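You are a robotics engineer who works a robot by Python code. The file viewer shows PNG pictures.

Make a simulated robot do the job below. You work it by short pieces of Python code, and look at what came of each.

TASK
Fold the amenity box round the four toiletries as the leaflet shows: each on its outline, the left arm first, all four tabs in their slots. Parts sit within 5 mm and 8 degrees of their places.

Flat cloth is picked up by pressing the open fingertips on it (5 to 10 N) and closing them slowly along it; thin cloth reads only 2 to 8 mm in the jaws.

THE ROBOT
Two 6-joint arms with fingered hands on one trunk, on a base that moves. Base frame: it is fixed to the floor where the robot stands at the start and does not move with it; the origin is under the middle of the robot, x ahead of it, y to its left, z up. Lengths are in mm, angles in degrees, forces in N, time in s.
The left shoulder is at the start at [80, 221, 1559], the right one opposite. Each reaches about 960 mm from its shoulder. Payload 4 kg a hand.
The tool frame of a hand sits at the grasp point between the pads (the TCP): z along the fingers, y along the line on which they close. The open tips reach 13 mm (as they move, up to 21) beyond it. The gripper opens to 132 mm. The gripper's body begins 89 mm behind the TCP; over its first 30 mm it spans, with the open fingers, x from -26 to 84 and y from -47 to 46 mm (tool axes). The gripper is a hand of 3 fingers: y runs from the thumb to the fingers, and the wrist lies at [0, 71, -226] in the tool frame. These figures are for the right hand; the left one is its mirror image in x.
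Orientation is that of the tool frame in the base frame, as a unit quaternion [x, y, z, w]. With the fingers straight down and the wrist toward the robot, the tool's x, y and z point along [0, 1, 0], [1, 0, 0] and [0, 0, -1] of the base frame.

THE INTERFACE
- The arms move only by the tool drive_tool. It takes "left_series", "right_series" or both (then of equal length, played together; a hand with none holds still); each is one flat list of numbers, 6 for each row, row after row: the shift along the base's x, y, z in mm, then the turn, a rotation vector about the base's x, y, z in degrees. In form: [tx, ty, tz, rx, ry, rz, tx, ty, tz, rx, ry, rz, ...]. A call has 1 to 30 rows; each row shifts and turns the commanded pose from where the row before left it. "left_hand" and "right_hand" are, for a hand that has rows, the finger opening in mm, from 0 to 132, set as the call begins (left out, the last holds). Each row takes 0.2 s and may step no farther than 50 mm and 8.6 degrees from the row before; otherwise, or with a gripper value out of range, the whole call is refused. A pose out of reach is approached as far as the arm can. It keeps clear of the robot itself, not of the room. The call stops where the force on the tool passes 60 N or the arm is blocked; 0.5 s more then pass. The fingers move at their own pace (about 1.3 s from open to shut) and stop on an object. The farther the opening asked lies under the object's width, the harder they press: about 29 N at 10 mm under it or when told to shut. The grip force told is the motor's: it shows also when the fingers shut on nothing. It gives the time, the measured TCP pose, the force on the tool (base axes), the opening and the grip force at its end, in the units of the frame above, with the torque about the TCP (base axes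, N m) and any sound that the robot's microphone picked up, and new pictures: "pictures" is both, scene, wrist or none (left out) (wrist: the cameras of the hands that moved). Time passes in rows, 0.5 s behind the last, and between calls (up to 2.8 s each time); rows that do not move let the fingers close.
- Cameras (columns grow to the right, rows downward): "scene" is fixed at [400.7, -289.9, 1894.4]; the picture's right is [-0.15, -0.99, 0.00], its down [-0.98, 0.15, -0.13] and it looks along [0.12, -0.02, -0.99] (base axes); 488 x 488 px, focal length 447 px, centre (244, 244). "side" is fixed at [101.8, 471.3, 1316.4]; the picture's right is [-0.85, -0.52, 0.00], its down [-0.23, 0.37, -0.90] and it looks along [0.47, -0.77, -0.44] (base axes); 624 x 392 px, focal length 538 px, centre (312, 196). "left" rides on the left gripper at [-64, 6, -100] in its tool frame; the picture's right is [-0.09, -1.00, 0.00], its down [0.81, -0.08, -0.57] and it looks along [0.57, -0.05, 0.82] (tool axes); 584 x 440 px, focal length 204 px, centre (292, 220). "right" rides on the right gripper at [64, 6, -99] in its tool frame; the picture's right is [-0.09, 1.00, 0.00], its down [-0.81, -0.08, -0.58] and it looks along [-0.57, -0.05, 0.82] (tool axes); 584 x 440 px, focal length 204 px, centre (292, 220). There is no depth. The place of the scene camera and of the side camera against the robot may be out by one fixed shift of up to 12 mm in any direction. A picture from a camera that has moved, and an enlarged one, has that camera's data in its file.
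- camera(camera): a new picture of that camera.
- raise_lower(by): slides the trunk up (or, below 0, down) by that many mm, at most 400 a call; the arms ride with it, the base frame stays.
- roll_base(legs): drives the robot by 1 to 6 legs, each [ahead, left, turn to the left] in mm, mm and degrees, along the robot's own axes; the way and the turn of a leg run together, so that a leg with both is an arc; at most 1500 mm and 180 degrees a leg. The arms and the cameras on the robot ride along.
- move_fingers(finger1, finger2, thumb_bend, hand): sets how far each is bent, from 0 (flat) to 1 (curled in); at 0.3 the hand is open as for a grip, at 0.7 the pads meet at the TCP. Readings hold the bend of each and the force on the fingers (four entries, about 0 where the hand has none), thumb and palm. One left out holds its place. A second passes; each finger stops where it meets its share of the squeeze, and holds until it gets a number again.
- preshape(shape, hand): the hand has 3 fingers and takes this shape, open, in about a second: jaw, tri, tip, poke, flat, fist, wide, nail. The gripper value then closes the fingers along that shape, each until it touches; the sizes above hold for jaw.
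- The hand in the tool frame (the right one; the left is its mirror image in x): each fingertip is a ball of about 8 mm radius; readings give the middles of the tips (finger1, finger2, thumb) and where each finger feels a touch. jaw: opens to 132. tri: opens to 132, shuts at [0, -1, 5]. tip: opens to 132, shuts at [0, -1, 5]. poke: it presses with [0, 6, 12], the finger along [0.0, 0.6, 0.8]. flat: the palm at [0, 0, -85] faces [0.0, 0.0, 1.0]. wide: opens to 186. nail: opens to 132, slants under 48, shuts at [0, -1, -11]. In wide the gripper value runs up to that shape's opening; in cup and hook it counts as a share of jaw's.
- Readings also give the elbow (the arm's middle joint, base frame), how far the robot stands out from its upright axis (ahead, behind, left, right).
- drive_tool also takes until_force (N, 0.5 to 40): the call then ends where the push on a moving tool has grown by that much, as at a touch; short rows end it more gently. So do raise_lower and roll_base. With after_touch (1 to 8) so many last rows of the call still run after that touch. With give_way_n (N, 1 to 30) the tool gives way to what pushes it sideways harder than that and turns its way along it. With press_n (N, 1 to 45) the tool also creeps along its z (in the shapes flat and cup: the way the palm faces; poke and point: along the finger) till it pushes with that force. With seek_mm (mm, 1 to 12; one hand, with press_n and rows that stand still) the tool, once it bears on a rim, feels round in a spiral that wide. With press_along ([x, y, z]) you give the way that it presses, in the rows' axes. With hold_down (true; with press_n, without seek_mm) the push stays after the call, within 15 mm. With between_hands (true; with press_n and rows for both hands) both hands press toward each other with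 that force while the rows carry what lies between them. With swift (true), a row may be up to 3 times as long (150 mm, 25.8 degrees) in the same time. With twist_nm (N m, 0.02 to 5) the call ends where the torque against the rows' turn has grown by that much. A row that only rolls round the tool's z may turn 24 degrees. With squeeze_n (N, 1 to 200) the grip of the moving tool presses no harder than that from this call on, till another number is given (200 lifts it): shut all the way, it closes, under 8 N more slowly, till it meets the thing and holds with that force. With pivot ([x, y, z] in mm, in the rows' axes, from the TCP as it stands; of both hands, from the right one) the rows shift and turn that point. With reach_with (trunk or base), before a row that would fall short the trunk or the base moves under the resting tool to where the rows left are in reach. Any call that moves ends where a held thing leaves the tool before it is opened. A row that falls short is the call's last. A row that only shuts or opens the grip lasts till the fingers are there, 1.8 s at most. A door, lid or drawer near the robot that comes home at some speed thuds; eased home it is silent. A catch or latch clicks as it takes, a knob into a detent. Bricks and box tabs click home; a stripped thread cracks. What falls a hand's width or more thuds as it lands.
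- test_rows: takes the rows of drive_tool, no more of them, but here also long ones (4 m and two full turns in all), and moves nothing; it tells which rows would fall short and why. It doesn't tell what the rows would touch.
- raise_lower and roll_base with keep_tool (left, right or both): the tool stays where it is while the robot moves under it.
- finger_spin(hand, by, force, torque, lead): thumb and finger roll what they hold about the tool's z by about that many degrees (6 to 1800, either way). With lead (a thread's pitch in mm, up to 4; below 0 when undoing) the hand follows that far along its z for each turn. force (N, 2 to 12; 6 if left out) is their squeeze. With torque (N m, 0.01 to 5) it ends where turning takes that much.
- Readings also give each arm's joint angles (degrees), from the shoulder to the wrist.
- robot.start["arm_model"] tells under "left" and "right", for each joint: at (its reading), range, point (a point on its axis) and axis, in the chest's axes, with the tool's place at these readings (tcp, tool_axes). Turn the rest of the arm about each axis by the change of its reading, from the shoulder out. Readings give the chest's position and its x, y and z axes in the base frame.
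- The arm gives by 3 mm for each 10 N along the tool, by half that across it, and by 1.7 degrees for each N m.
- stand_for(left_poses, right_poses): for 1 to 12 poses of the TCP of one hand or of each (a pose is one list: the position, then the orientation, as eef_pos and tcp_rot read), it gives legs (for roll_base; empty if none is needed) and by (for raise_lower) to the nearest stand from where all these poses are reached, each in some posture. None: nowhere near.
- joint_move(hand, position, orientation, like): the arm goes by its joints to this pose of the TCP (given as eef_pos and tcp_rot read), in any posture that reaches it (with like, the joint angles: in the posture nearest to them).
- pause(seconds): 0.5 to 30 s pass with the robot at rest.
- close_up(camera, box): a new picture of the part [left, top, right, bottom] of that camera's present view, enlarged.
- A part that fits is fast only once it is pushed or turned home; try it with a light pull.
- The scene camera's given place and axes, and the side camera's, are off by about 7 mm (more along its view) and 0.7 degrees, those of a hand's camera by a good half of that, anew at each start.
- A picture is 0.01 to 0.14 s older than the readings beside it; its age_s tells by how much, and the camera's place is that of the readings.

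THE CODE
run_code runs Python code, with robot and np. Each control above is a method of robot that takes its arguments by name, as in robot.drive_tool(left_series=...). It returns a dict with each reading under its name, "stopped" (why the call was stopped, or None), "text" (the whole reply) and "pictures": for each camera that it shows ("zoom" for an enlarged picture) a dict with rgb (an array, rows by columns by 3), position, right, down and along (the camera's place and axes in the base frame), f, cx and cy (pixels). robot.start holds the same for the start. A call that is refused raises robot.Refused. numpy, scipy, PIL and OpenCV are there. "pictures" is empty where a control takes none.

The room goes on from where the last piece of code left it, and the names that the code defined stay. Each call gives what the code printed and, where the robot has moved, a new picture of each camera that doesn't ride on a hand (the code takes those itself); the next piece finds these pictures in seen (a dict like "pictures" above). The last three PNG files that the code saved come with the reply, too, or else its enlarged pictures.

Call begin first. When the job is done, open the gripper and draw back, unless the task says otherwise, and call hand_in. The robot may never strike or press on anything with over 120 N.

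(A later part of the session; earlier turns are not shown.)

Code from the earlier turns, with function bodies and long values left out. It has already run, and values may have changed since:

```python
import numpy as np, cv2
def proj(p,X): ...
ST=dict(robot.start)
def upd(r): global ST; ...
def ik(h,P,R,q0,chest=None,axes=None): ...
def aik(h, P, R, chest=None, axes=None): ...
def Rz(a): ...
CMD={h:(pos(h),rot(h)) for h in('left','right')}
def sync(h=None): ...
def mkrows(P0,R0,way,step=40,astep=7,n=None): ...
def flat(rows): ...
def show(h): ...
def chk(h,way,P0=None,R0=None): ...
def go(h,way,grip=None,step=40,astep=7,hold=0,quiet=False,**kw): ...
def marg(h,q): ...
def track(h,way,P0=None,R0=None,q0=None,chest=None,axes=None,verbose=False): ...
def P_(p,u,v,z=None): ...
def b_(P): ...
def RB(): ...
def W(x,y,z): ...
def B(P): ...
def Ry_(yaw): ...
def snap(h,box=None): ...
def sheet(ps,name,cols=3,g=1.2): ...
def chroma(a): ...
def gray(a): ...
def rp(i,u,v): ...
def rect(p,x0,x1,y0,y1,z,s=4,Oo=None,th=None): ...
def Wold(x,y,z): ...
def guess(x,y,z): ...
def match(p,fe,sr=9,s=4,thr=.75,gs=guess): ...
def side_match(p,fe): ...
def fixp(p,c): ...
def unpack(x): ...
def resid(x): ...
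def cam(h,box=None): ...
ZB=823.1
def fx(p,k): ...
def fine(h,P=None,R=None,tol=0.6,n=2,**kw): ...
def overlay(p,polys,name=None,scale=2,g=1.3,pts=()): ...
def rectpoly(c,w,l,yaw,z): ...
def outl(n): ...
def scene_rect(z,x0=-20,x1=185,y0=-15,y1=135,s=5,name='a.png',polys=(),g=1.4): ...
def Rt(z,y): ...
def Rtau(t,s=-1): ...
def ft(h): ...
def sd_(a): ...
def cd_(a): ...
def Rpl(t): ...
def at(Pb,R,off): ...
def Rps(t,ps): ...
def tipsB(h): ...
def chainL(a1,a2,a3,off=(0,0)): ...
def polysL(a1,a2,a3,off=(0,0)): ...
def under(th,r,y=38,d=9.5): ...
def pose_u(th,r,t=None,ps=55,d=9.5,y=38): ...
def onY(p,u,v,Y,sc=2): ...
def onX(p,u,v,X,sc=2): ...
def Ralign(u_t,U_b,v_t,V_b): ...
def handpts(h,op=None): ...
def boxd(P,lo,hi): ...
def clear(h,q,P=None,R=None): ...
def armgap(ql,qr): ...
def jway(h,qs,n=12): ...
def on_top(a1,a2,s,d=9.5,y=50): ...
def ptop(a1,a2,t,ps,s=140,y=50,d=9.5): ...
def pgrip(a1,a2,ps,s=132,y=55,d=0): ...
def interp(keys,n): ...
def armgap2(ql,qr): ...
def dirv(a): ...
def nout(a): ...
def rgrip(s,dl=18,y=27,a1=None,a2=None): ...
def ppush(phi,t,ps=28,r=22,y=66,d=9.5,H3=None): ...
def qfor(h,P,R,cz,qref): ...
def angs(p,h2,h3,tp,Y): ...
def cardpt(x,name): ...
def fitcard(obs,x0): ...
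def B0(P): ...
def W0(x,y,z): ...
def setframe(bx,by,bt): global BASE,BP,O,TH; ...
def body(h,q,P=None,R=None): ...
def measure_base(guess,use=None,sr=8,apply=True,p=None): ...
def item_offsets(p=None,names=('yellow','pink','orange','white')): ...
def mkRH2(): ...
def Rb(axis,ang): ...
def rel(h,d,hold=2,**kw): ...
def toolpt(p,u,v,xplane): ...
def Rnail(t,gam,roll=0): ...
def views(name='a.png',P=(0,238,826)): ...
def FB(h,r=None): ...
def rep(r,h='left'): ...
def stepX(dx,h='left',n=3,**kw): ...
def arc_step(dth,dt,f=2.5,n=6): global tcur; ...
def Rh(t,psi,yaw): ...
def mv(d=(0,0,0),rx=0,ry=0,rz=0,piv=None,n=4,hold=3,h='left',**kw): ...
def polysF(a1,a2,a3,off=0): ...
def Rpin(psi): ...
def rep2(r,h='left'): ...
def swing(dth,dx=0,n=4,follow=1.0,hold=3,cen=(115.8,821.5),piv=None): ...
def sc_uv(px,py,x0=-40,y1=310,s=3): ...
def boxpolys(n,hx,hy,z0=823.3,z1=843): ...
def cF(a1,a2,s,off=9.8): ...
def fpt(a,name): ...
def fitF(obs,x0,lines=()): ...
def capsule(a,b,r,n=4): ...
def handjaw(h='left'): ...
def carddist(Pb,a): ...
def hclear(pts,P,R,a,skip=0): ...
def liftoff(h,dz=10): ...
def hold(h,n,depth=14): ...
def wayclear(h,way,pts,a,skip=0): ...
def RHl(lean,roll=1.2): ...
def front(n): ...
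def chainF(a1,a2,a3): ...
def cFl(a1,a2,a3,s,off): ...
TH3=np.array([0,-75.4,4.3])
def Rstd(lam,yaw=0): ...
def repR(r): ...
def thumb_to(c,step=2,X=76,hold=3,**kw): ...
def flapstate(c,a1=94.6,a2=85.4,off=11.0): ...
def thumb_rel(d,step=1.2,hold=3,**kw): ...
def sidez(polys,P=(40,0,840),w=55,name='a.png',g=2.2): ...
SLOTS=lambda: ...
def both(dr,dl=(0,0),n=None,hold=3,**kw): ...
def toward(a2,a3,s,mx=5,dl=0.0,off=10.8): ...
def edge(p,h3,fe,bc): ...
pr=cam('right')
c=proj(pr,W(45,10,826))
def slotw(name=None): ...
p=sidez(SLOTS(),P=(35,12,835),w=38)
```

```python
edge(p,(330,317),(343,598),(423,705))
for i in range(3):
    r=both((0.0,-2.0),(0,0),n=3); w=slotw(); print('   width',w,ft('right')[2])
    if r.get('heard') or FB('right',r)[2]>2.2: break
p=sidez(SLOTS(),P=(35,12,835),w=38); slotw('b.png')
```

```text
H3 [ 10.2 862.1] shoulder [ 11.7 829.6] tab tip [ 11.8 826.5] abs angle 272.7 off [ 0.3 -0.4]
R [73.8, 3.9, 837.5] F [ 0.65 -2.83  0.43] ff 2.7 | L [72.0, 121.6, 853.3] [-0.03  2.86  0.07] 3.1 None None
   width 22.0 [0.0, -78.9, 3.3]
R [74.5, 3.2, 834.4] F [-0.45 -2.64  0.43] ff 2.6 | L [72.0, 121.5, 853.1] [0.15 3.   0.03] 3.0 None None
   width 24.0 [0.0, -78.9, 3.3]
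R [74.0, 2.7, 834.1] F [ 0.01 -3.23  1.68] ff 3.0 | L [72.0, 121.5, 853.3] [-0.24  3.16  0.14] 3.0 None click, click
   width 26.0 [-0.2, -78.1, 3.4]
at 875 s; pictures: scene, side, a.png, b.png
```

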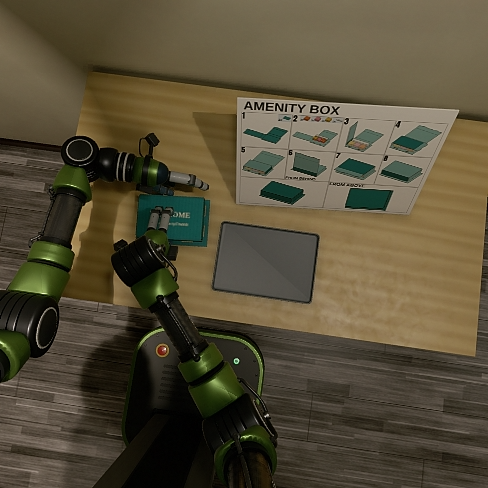

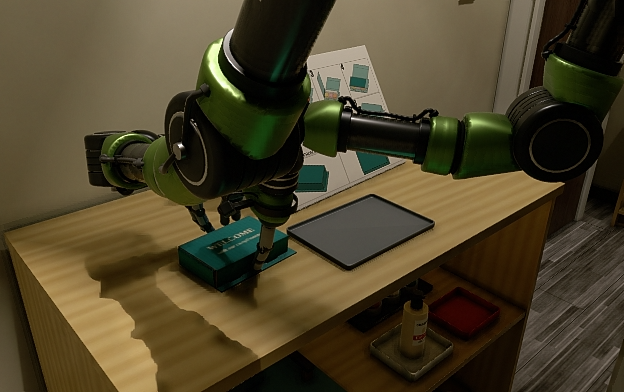

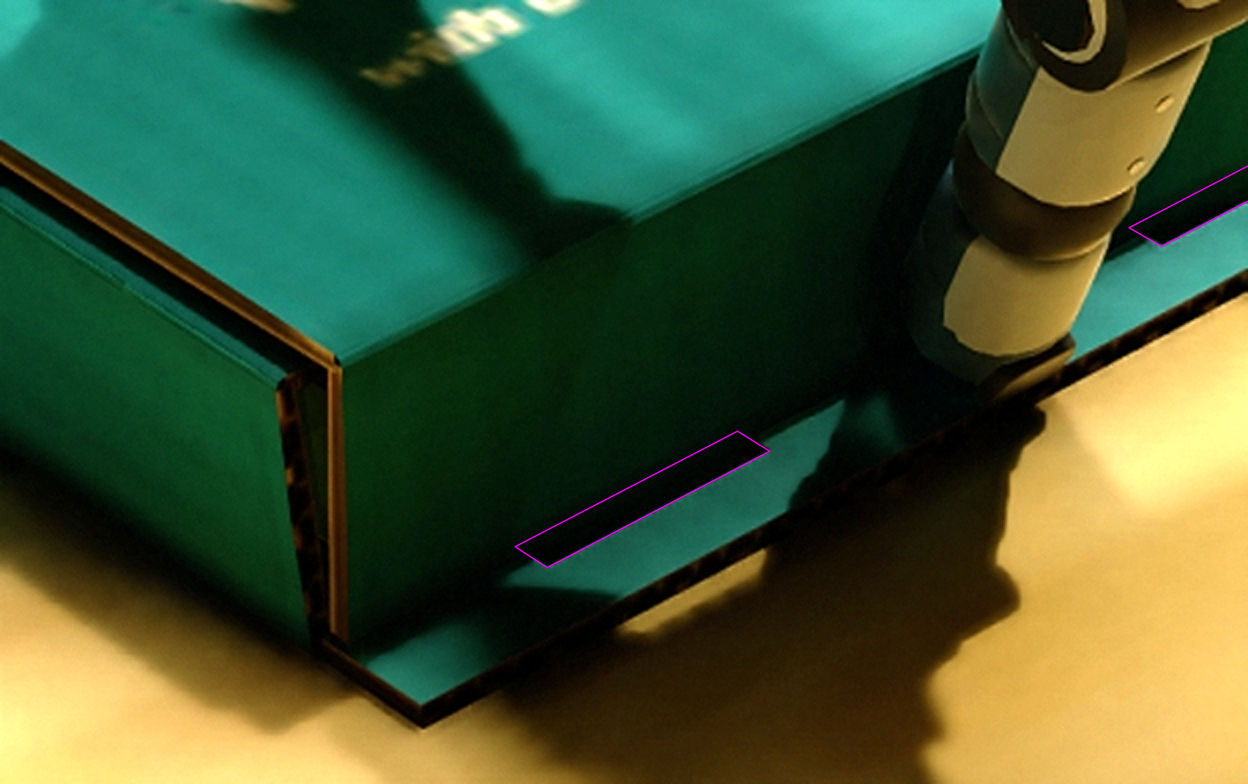

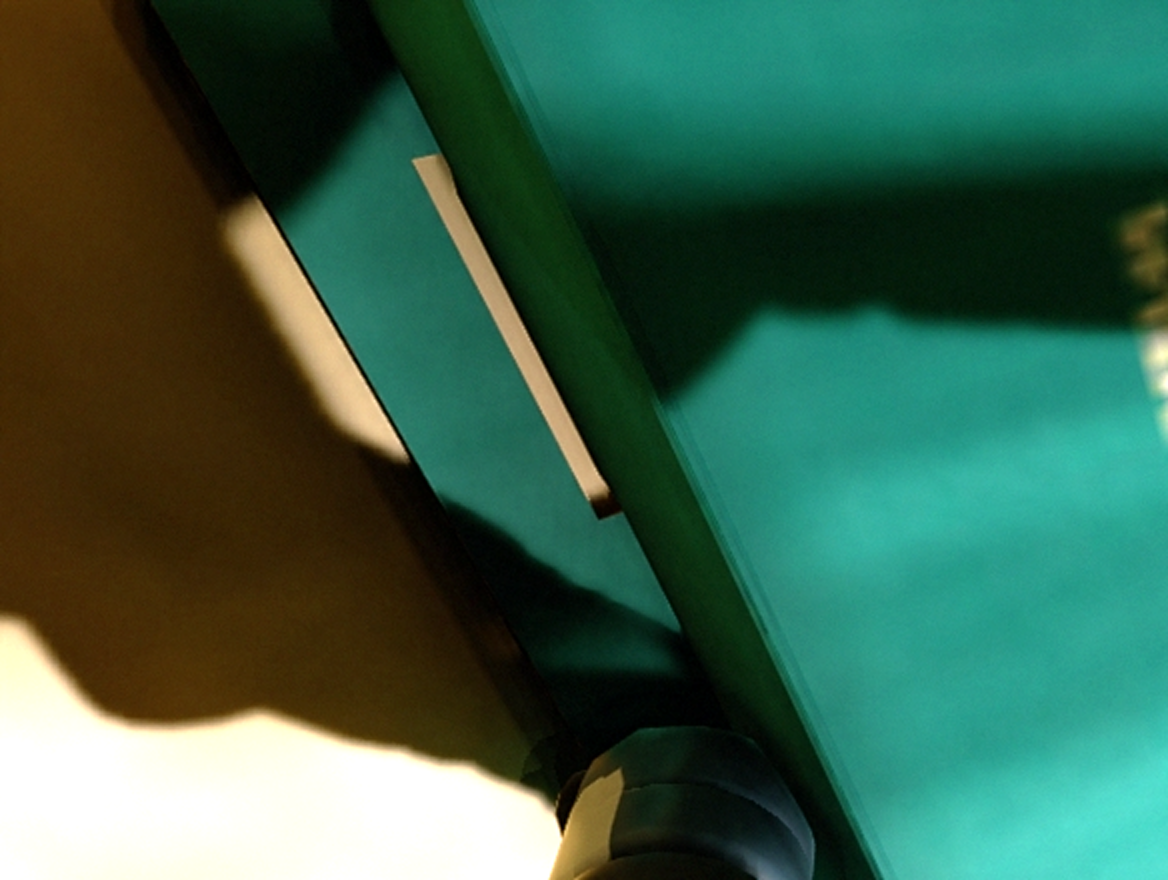

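```python
for dr,dl in(((-2.5,0.3),(0.5,0)),((-2.5,0.5),(0.6,0)),((-3,1.0),(1.0,0)),((-4,1.5),(3,0))):
    r=both(dr,dl); print('   width',slotw())
r=both((-25,12),(18,8),n=8)
r=upd(robot.pause(seconds=3)); print(r.get('heard'))
p=sidez([],P=(76,30,840),w=72)
x=measure_base(BP,apply=True,use=['NL','NR','FR'])
```

```text
R [73.2, 2.7, 834.8] F [ 0.41 -2.08  0.22] ff 1.7 | L [73.1, 121.5, 852.6] [0.15 2.14 0.08] 1.7 None None
   width 24.0
R [74.3, -0.0, 834.8] F [ 0.24 -0.27 -0.39] ff 0.5 | L [73.1, 121.2, 852.5] [ 0.23  0.58 -0.34] 0.7 None None
   width 22.0
R [73.4, 0.7, 837.9] F [-0.14  0.29  0.25] ff 0.0 | L [73.3, 120.5, 852.2] [-0.24  0.12 -0.01] 0.2 None None
   width 22.0
R [72.6, -4.0, 838.3] F [-0.14 -0.03 -0.11] ff 0.1 | L [73.2, 124.4, 851.4] [ 0.09 -0.03  0.37] 0.0 None None
   width 20.0
R [74.9, -30.4, 850.8] F [-0.02  0.01  0.08] ff 0.1 | L [73.1, 143.1, 860.5] [-0.04  0.02  0.19] 0.0 None None
None
base [-6.46 -2.74  4.46] n 3 res 0.16 {'NL': ([-0.2, -0.8], 0.98), 'NR': ([-0.4, -1.8], 1.0), 'FR': ([0.2, -2.0], 1.0)}
at 886 s; pictures: scene, side, a.png
```

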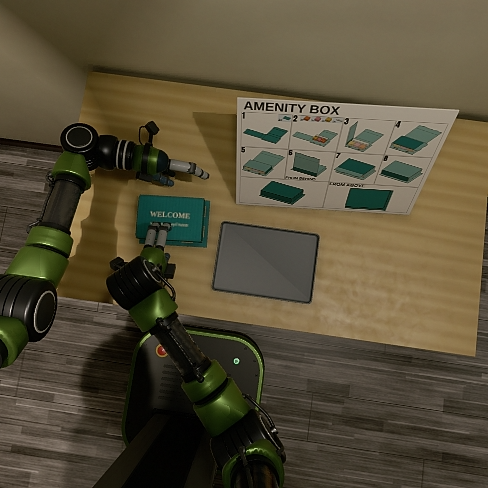

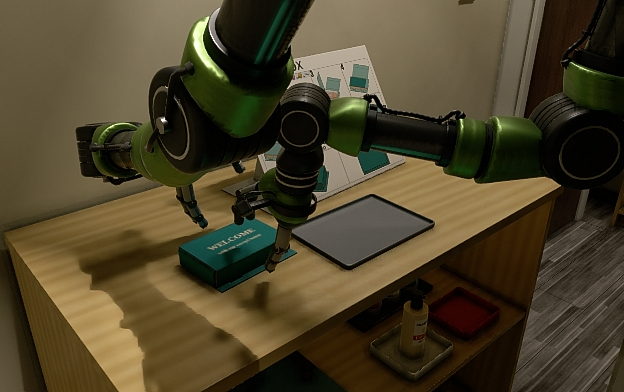

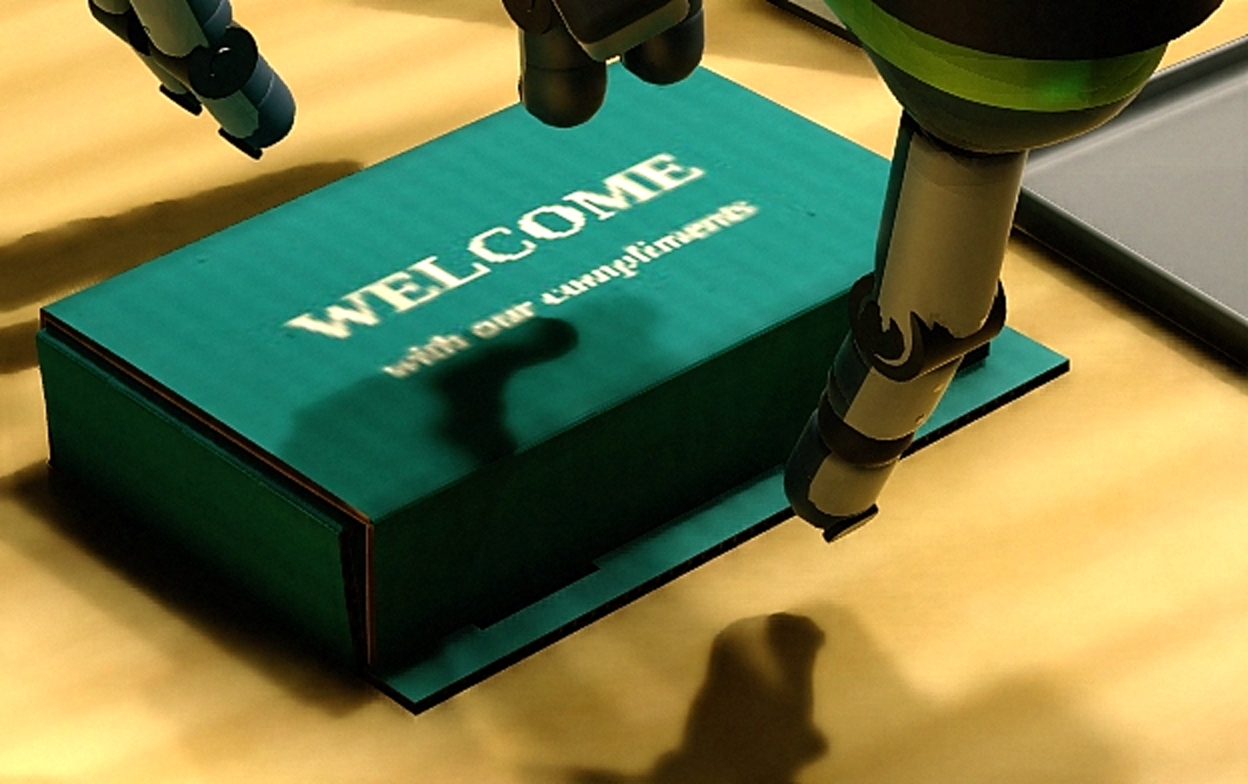

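```python
sync('left'); sync('right')
wl=[(CMD['left'][0]+RB().apply([-20,10,70]),None),(CMD['left'][0]+RB().apply([-170,-40,150]),None)]
wr=[(CMD['right'][0]+RB().apply([0,-30,35]),None),(at((215,-90,935),Rstd(55),TH3),Rstd(55))]
print(chk('left',wl),track('left',wl)[0],chk('right',wr),track('right',wr)[0])
go('left',wl,step=25,hold=1); go('right',wr,step=20,astep=4,hold=1)
for h in('left','right'):
    upd(robot.preshape(shape='jaw',hand=h)); print(h,ST[h+'_finger_gap'],tipsB(h).round().tolist())
r=upd(robot.pause(seconds=20)); print(r.get('heard'))
x=measure_base(BP,apply=True,use=['NL','NR','FR'])
raw,psn=scene_rect(ZB,x0=-25,x1=185,y0=-15,y1=140,s=5,name='a.png')
sidez([],P=(76,40,840),w=72,name='b.png')
pr=cam('right'); c=proj(pr,W(120,50,835)); print(c)
overlay(cam('right',[max(0,int(c[0]-110)),max(0,int(c[1]-85)),max(0,int(c[0]-110))+220,max(0,int(c[1]-85))+166]),[],'c.png',g=2.0)
```

```text
every row is in reach (5.4, 5, 10) every row is in reach (16.0, 5, 3)
left pos [ 700.2  -17.5 1063.6] F [-0.3, -0.1, -0.9] gap 103.6 gf 0.1 q [18.8, 22.0, 0.0, 82.5, 86.4, -110.0, 100.4]
right pos [ 490.3 -233.7  999. ] F [-0.8, -0.1, 0.1] gap 72.6 gf 0.1 q [-30.7, -19.4, 0.0, 129.7, -6.6, -96.7, 24.5]
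left 132.1 [[-95.0, 127.0, 1012.0], [-95.0, 103.0, 1011.0], [15.0, 103.0, 1110.0]]
right 130.2 [[199.0, -3.0, 1056.0], [224.0, -3.0, 1057.0], [212.0, -88.0, 936.0]]
None
base [-6.56 -2.74  4.5 ] n 3 res 0.32 {'NL': ([0.2, -0.0], 0.99), 'NR': ([-0.4, 0.4], 0.93), 'FR': ([-0.2, -0.2], 1.0)}
[213.57  56.23]
at 914 s; pictures: scene, side, a.png, b.png, c.png
```

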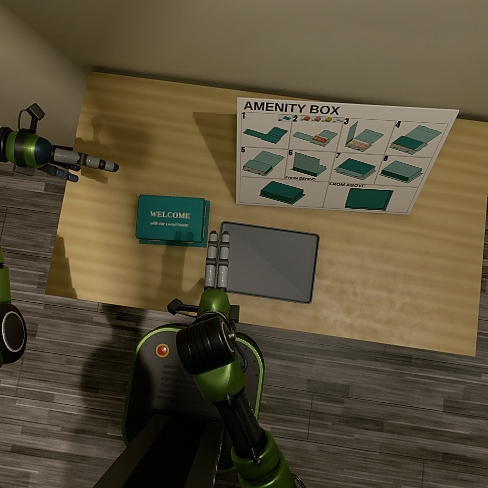

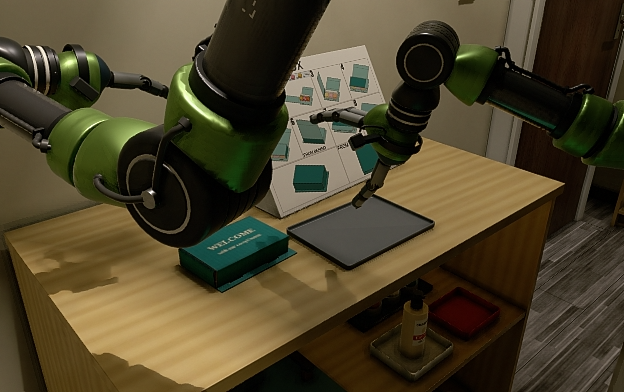

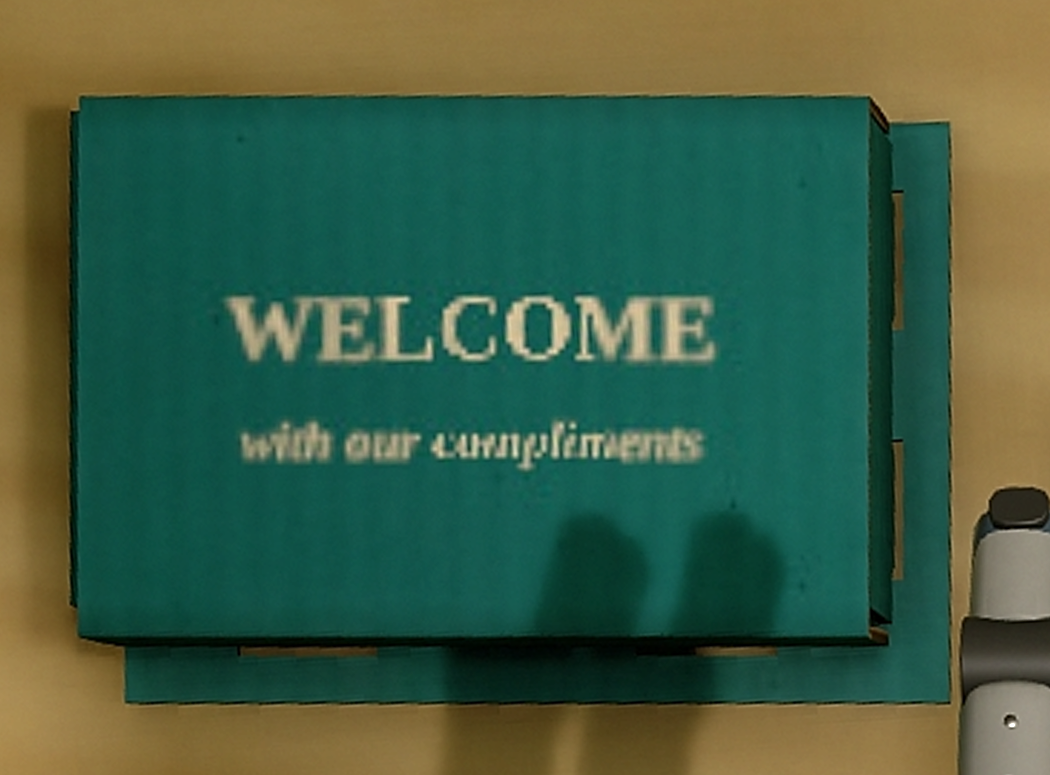

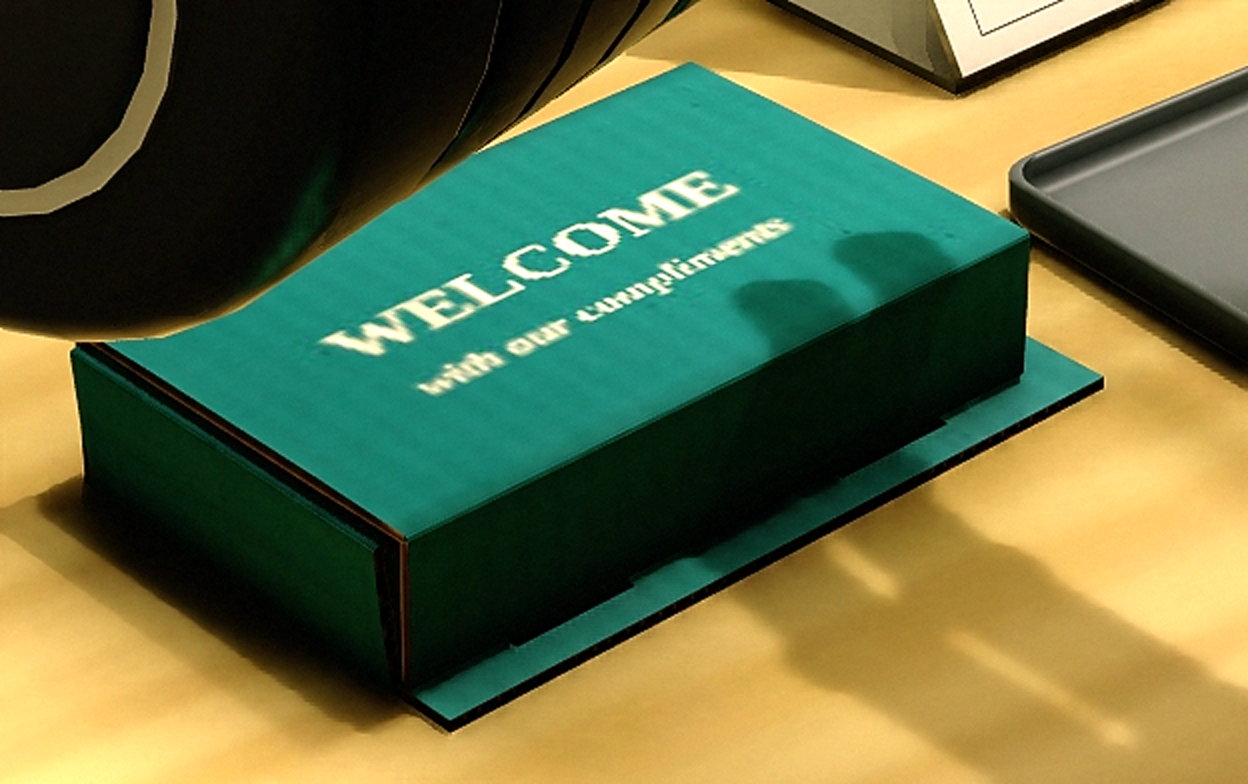

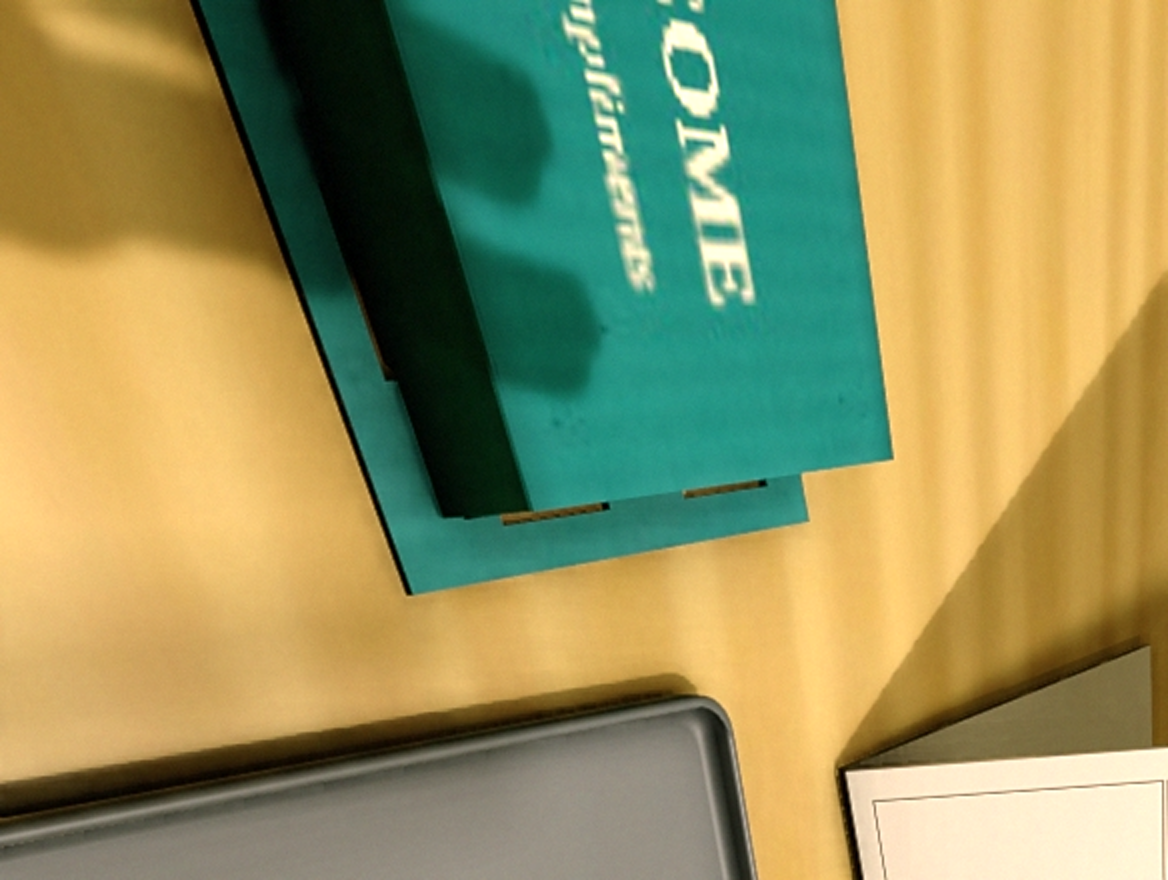

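```python
w=[(CMD['right'][0]+RB().apply([95,15,-10]),None)]
print(chk('right',w),track('right',w)[0])
go('right',w,step=20,hold=3)
pr=cam('right'); c=proj(pr,W(155,58,832)); print(c)
l=int(np.clip(c[0]-70,0,584-140)); t=int(np.clip(c[1]-52,0,440-105))
overlay(cam('right',[l,t,l+140,t+105]),[],'a.png',g=2.6)
s=cam('scene',[120,170,230,280]); overlay(s,[],'b.png',g=1.8)
sheet([robot.start['pictures']['scene'],cam('scene')],'c.png',cols=2,g=1.2)
```

```text
every row is in reach (17.1, 3, 1)
right pos [ 485.3 -330.4  989.9] F [0.1, 0.4, 0.4] gap 131.9 gf 0.0 q [-7.7, -21.5, 0.0, 129.6, -0.8, -93.0, 2.9]
[190.05 -36.53]
at 915 s; pictures: scene, side, a.png, b.png, c.png
```

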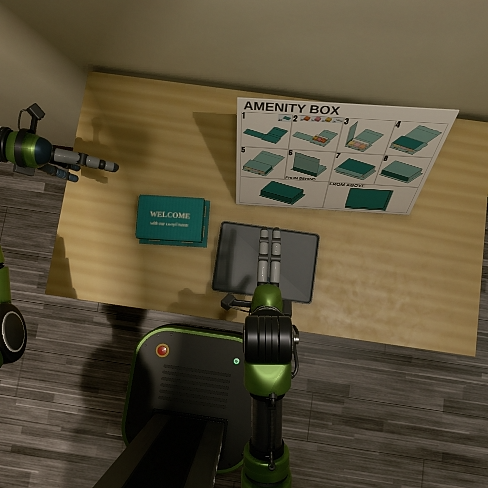

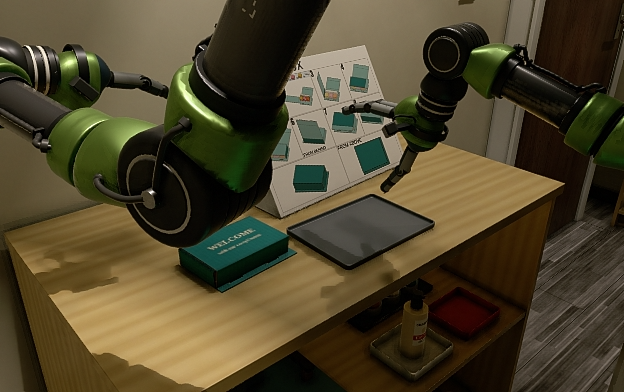

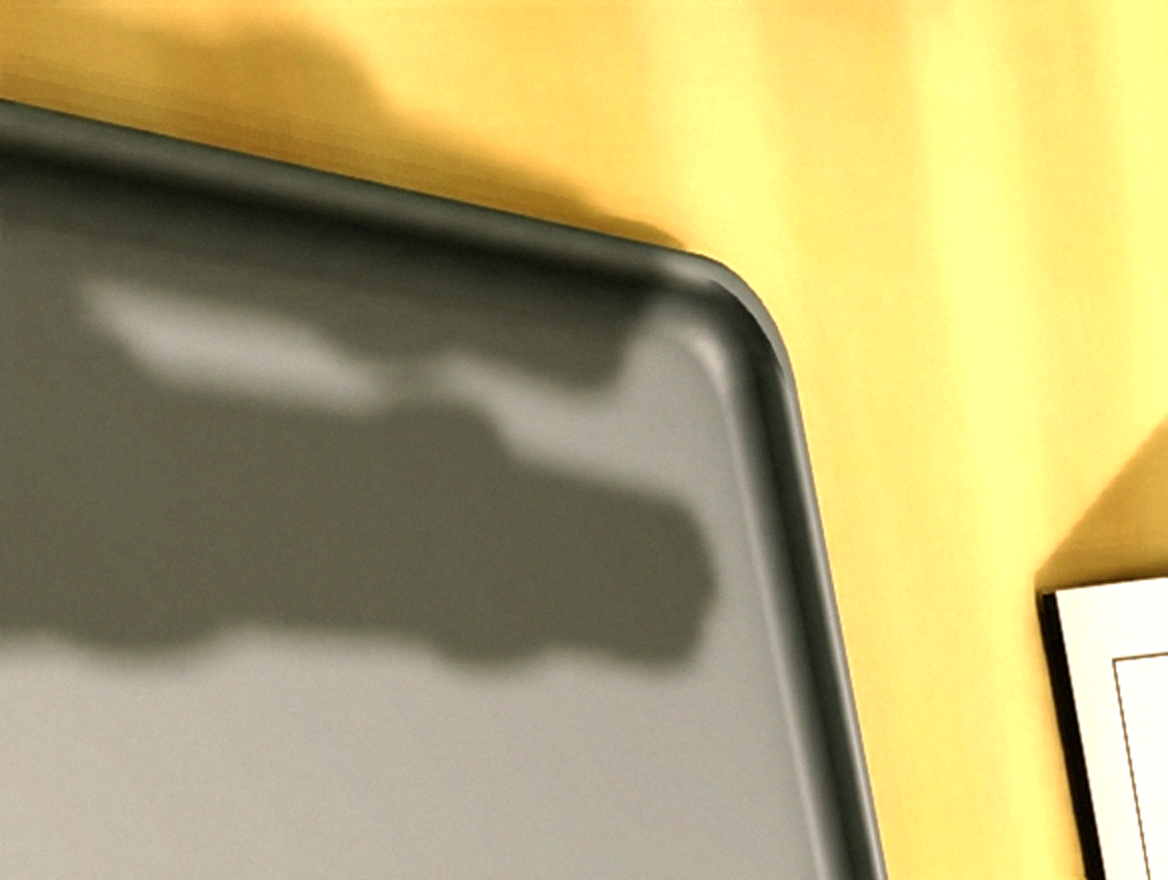

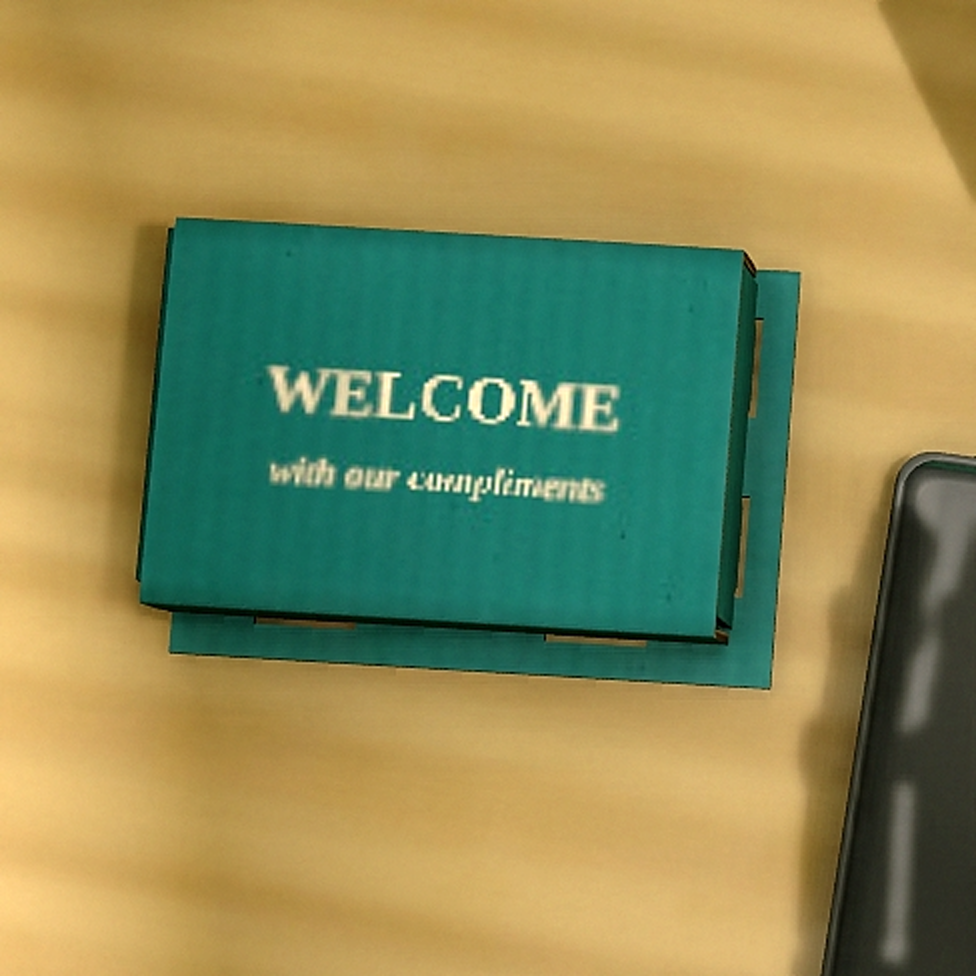

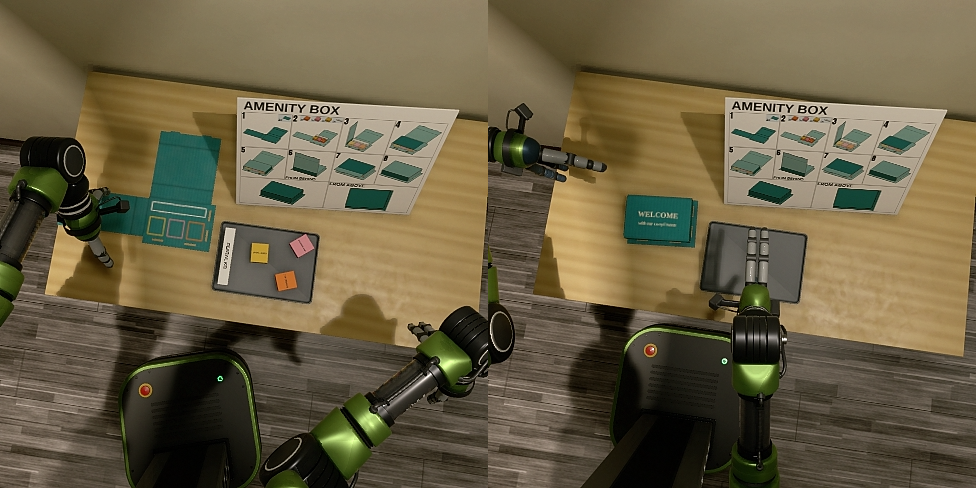

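Request:
hand_in()

```text
Handed in.
```

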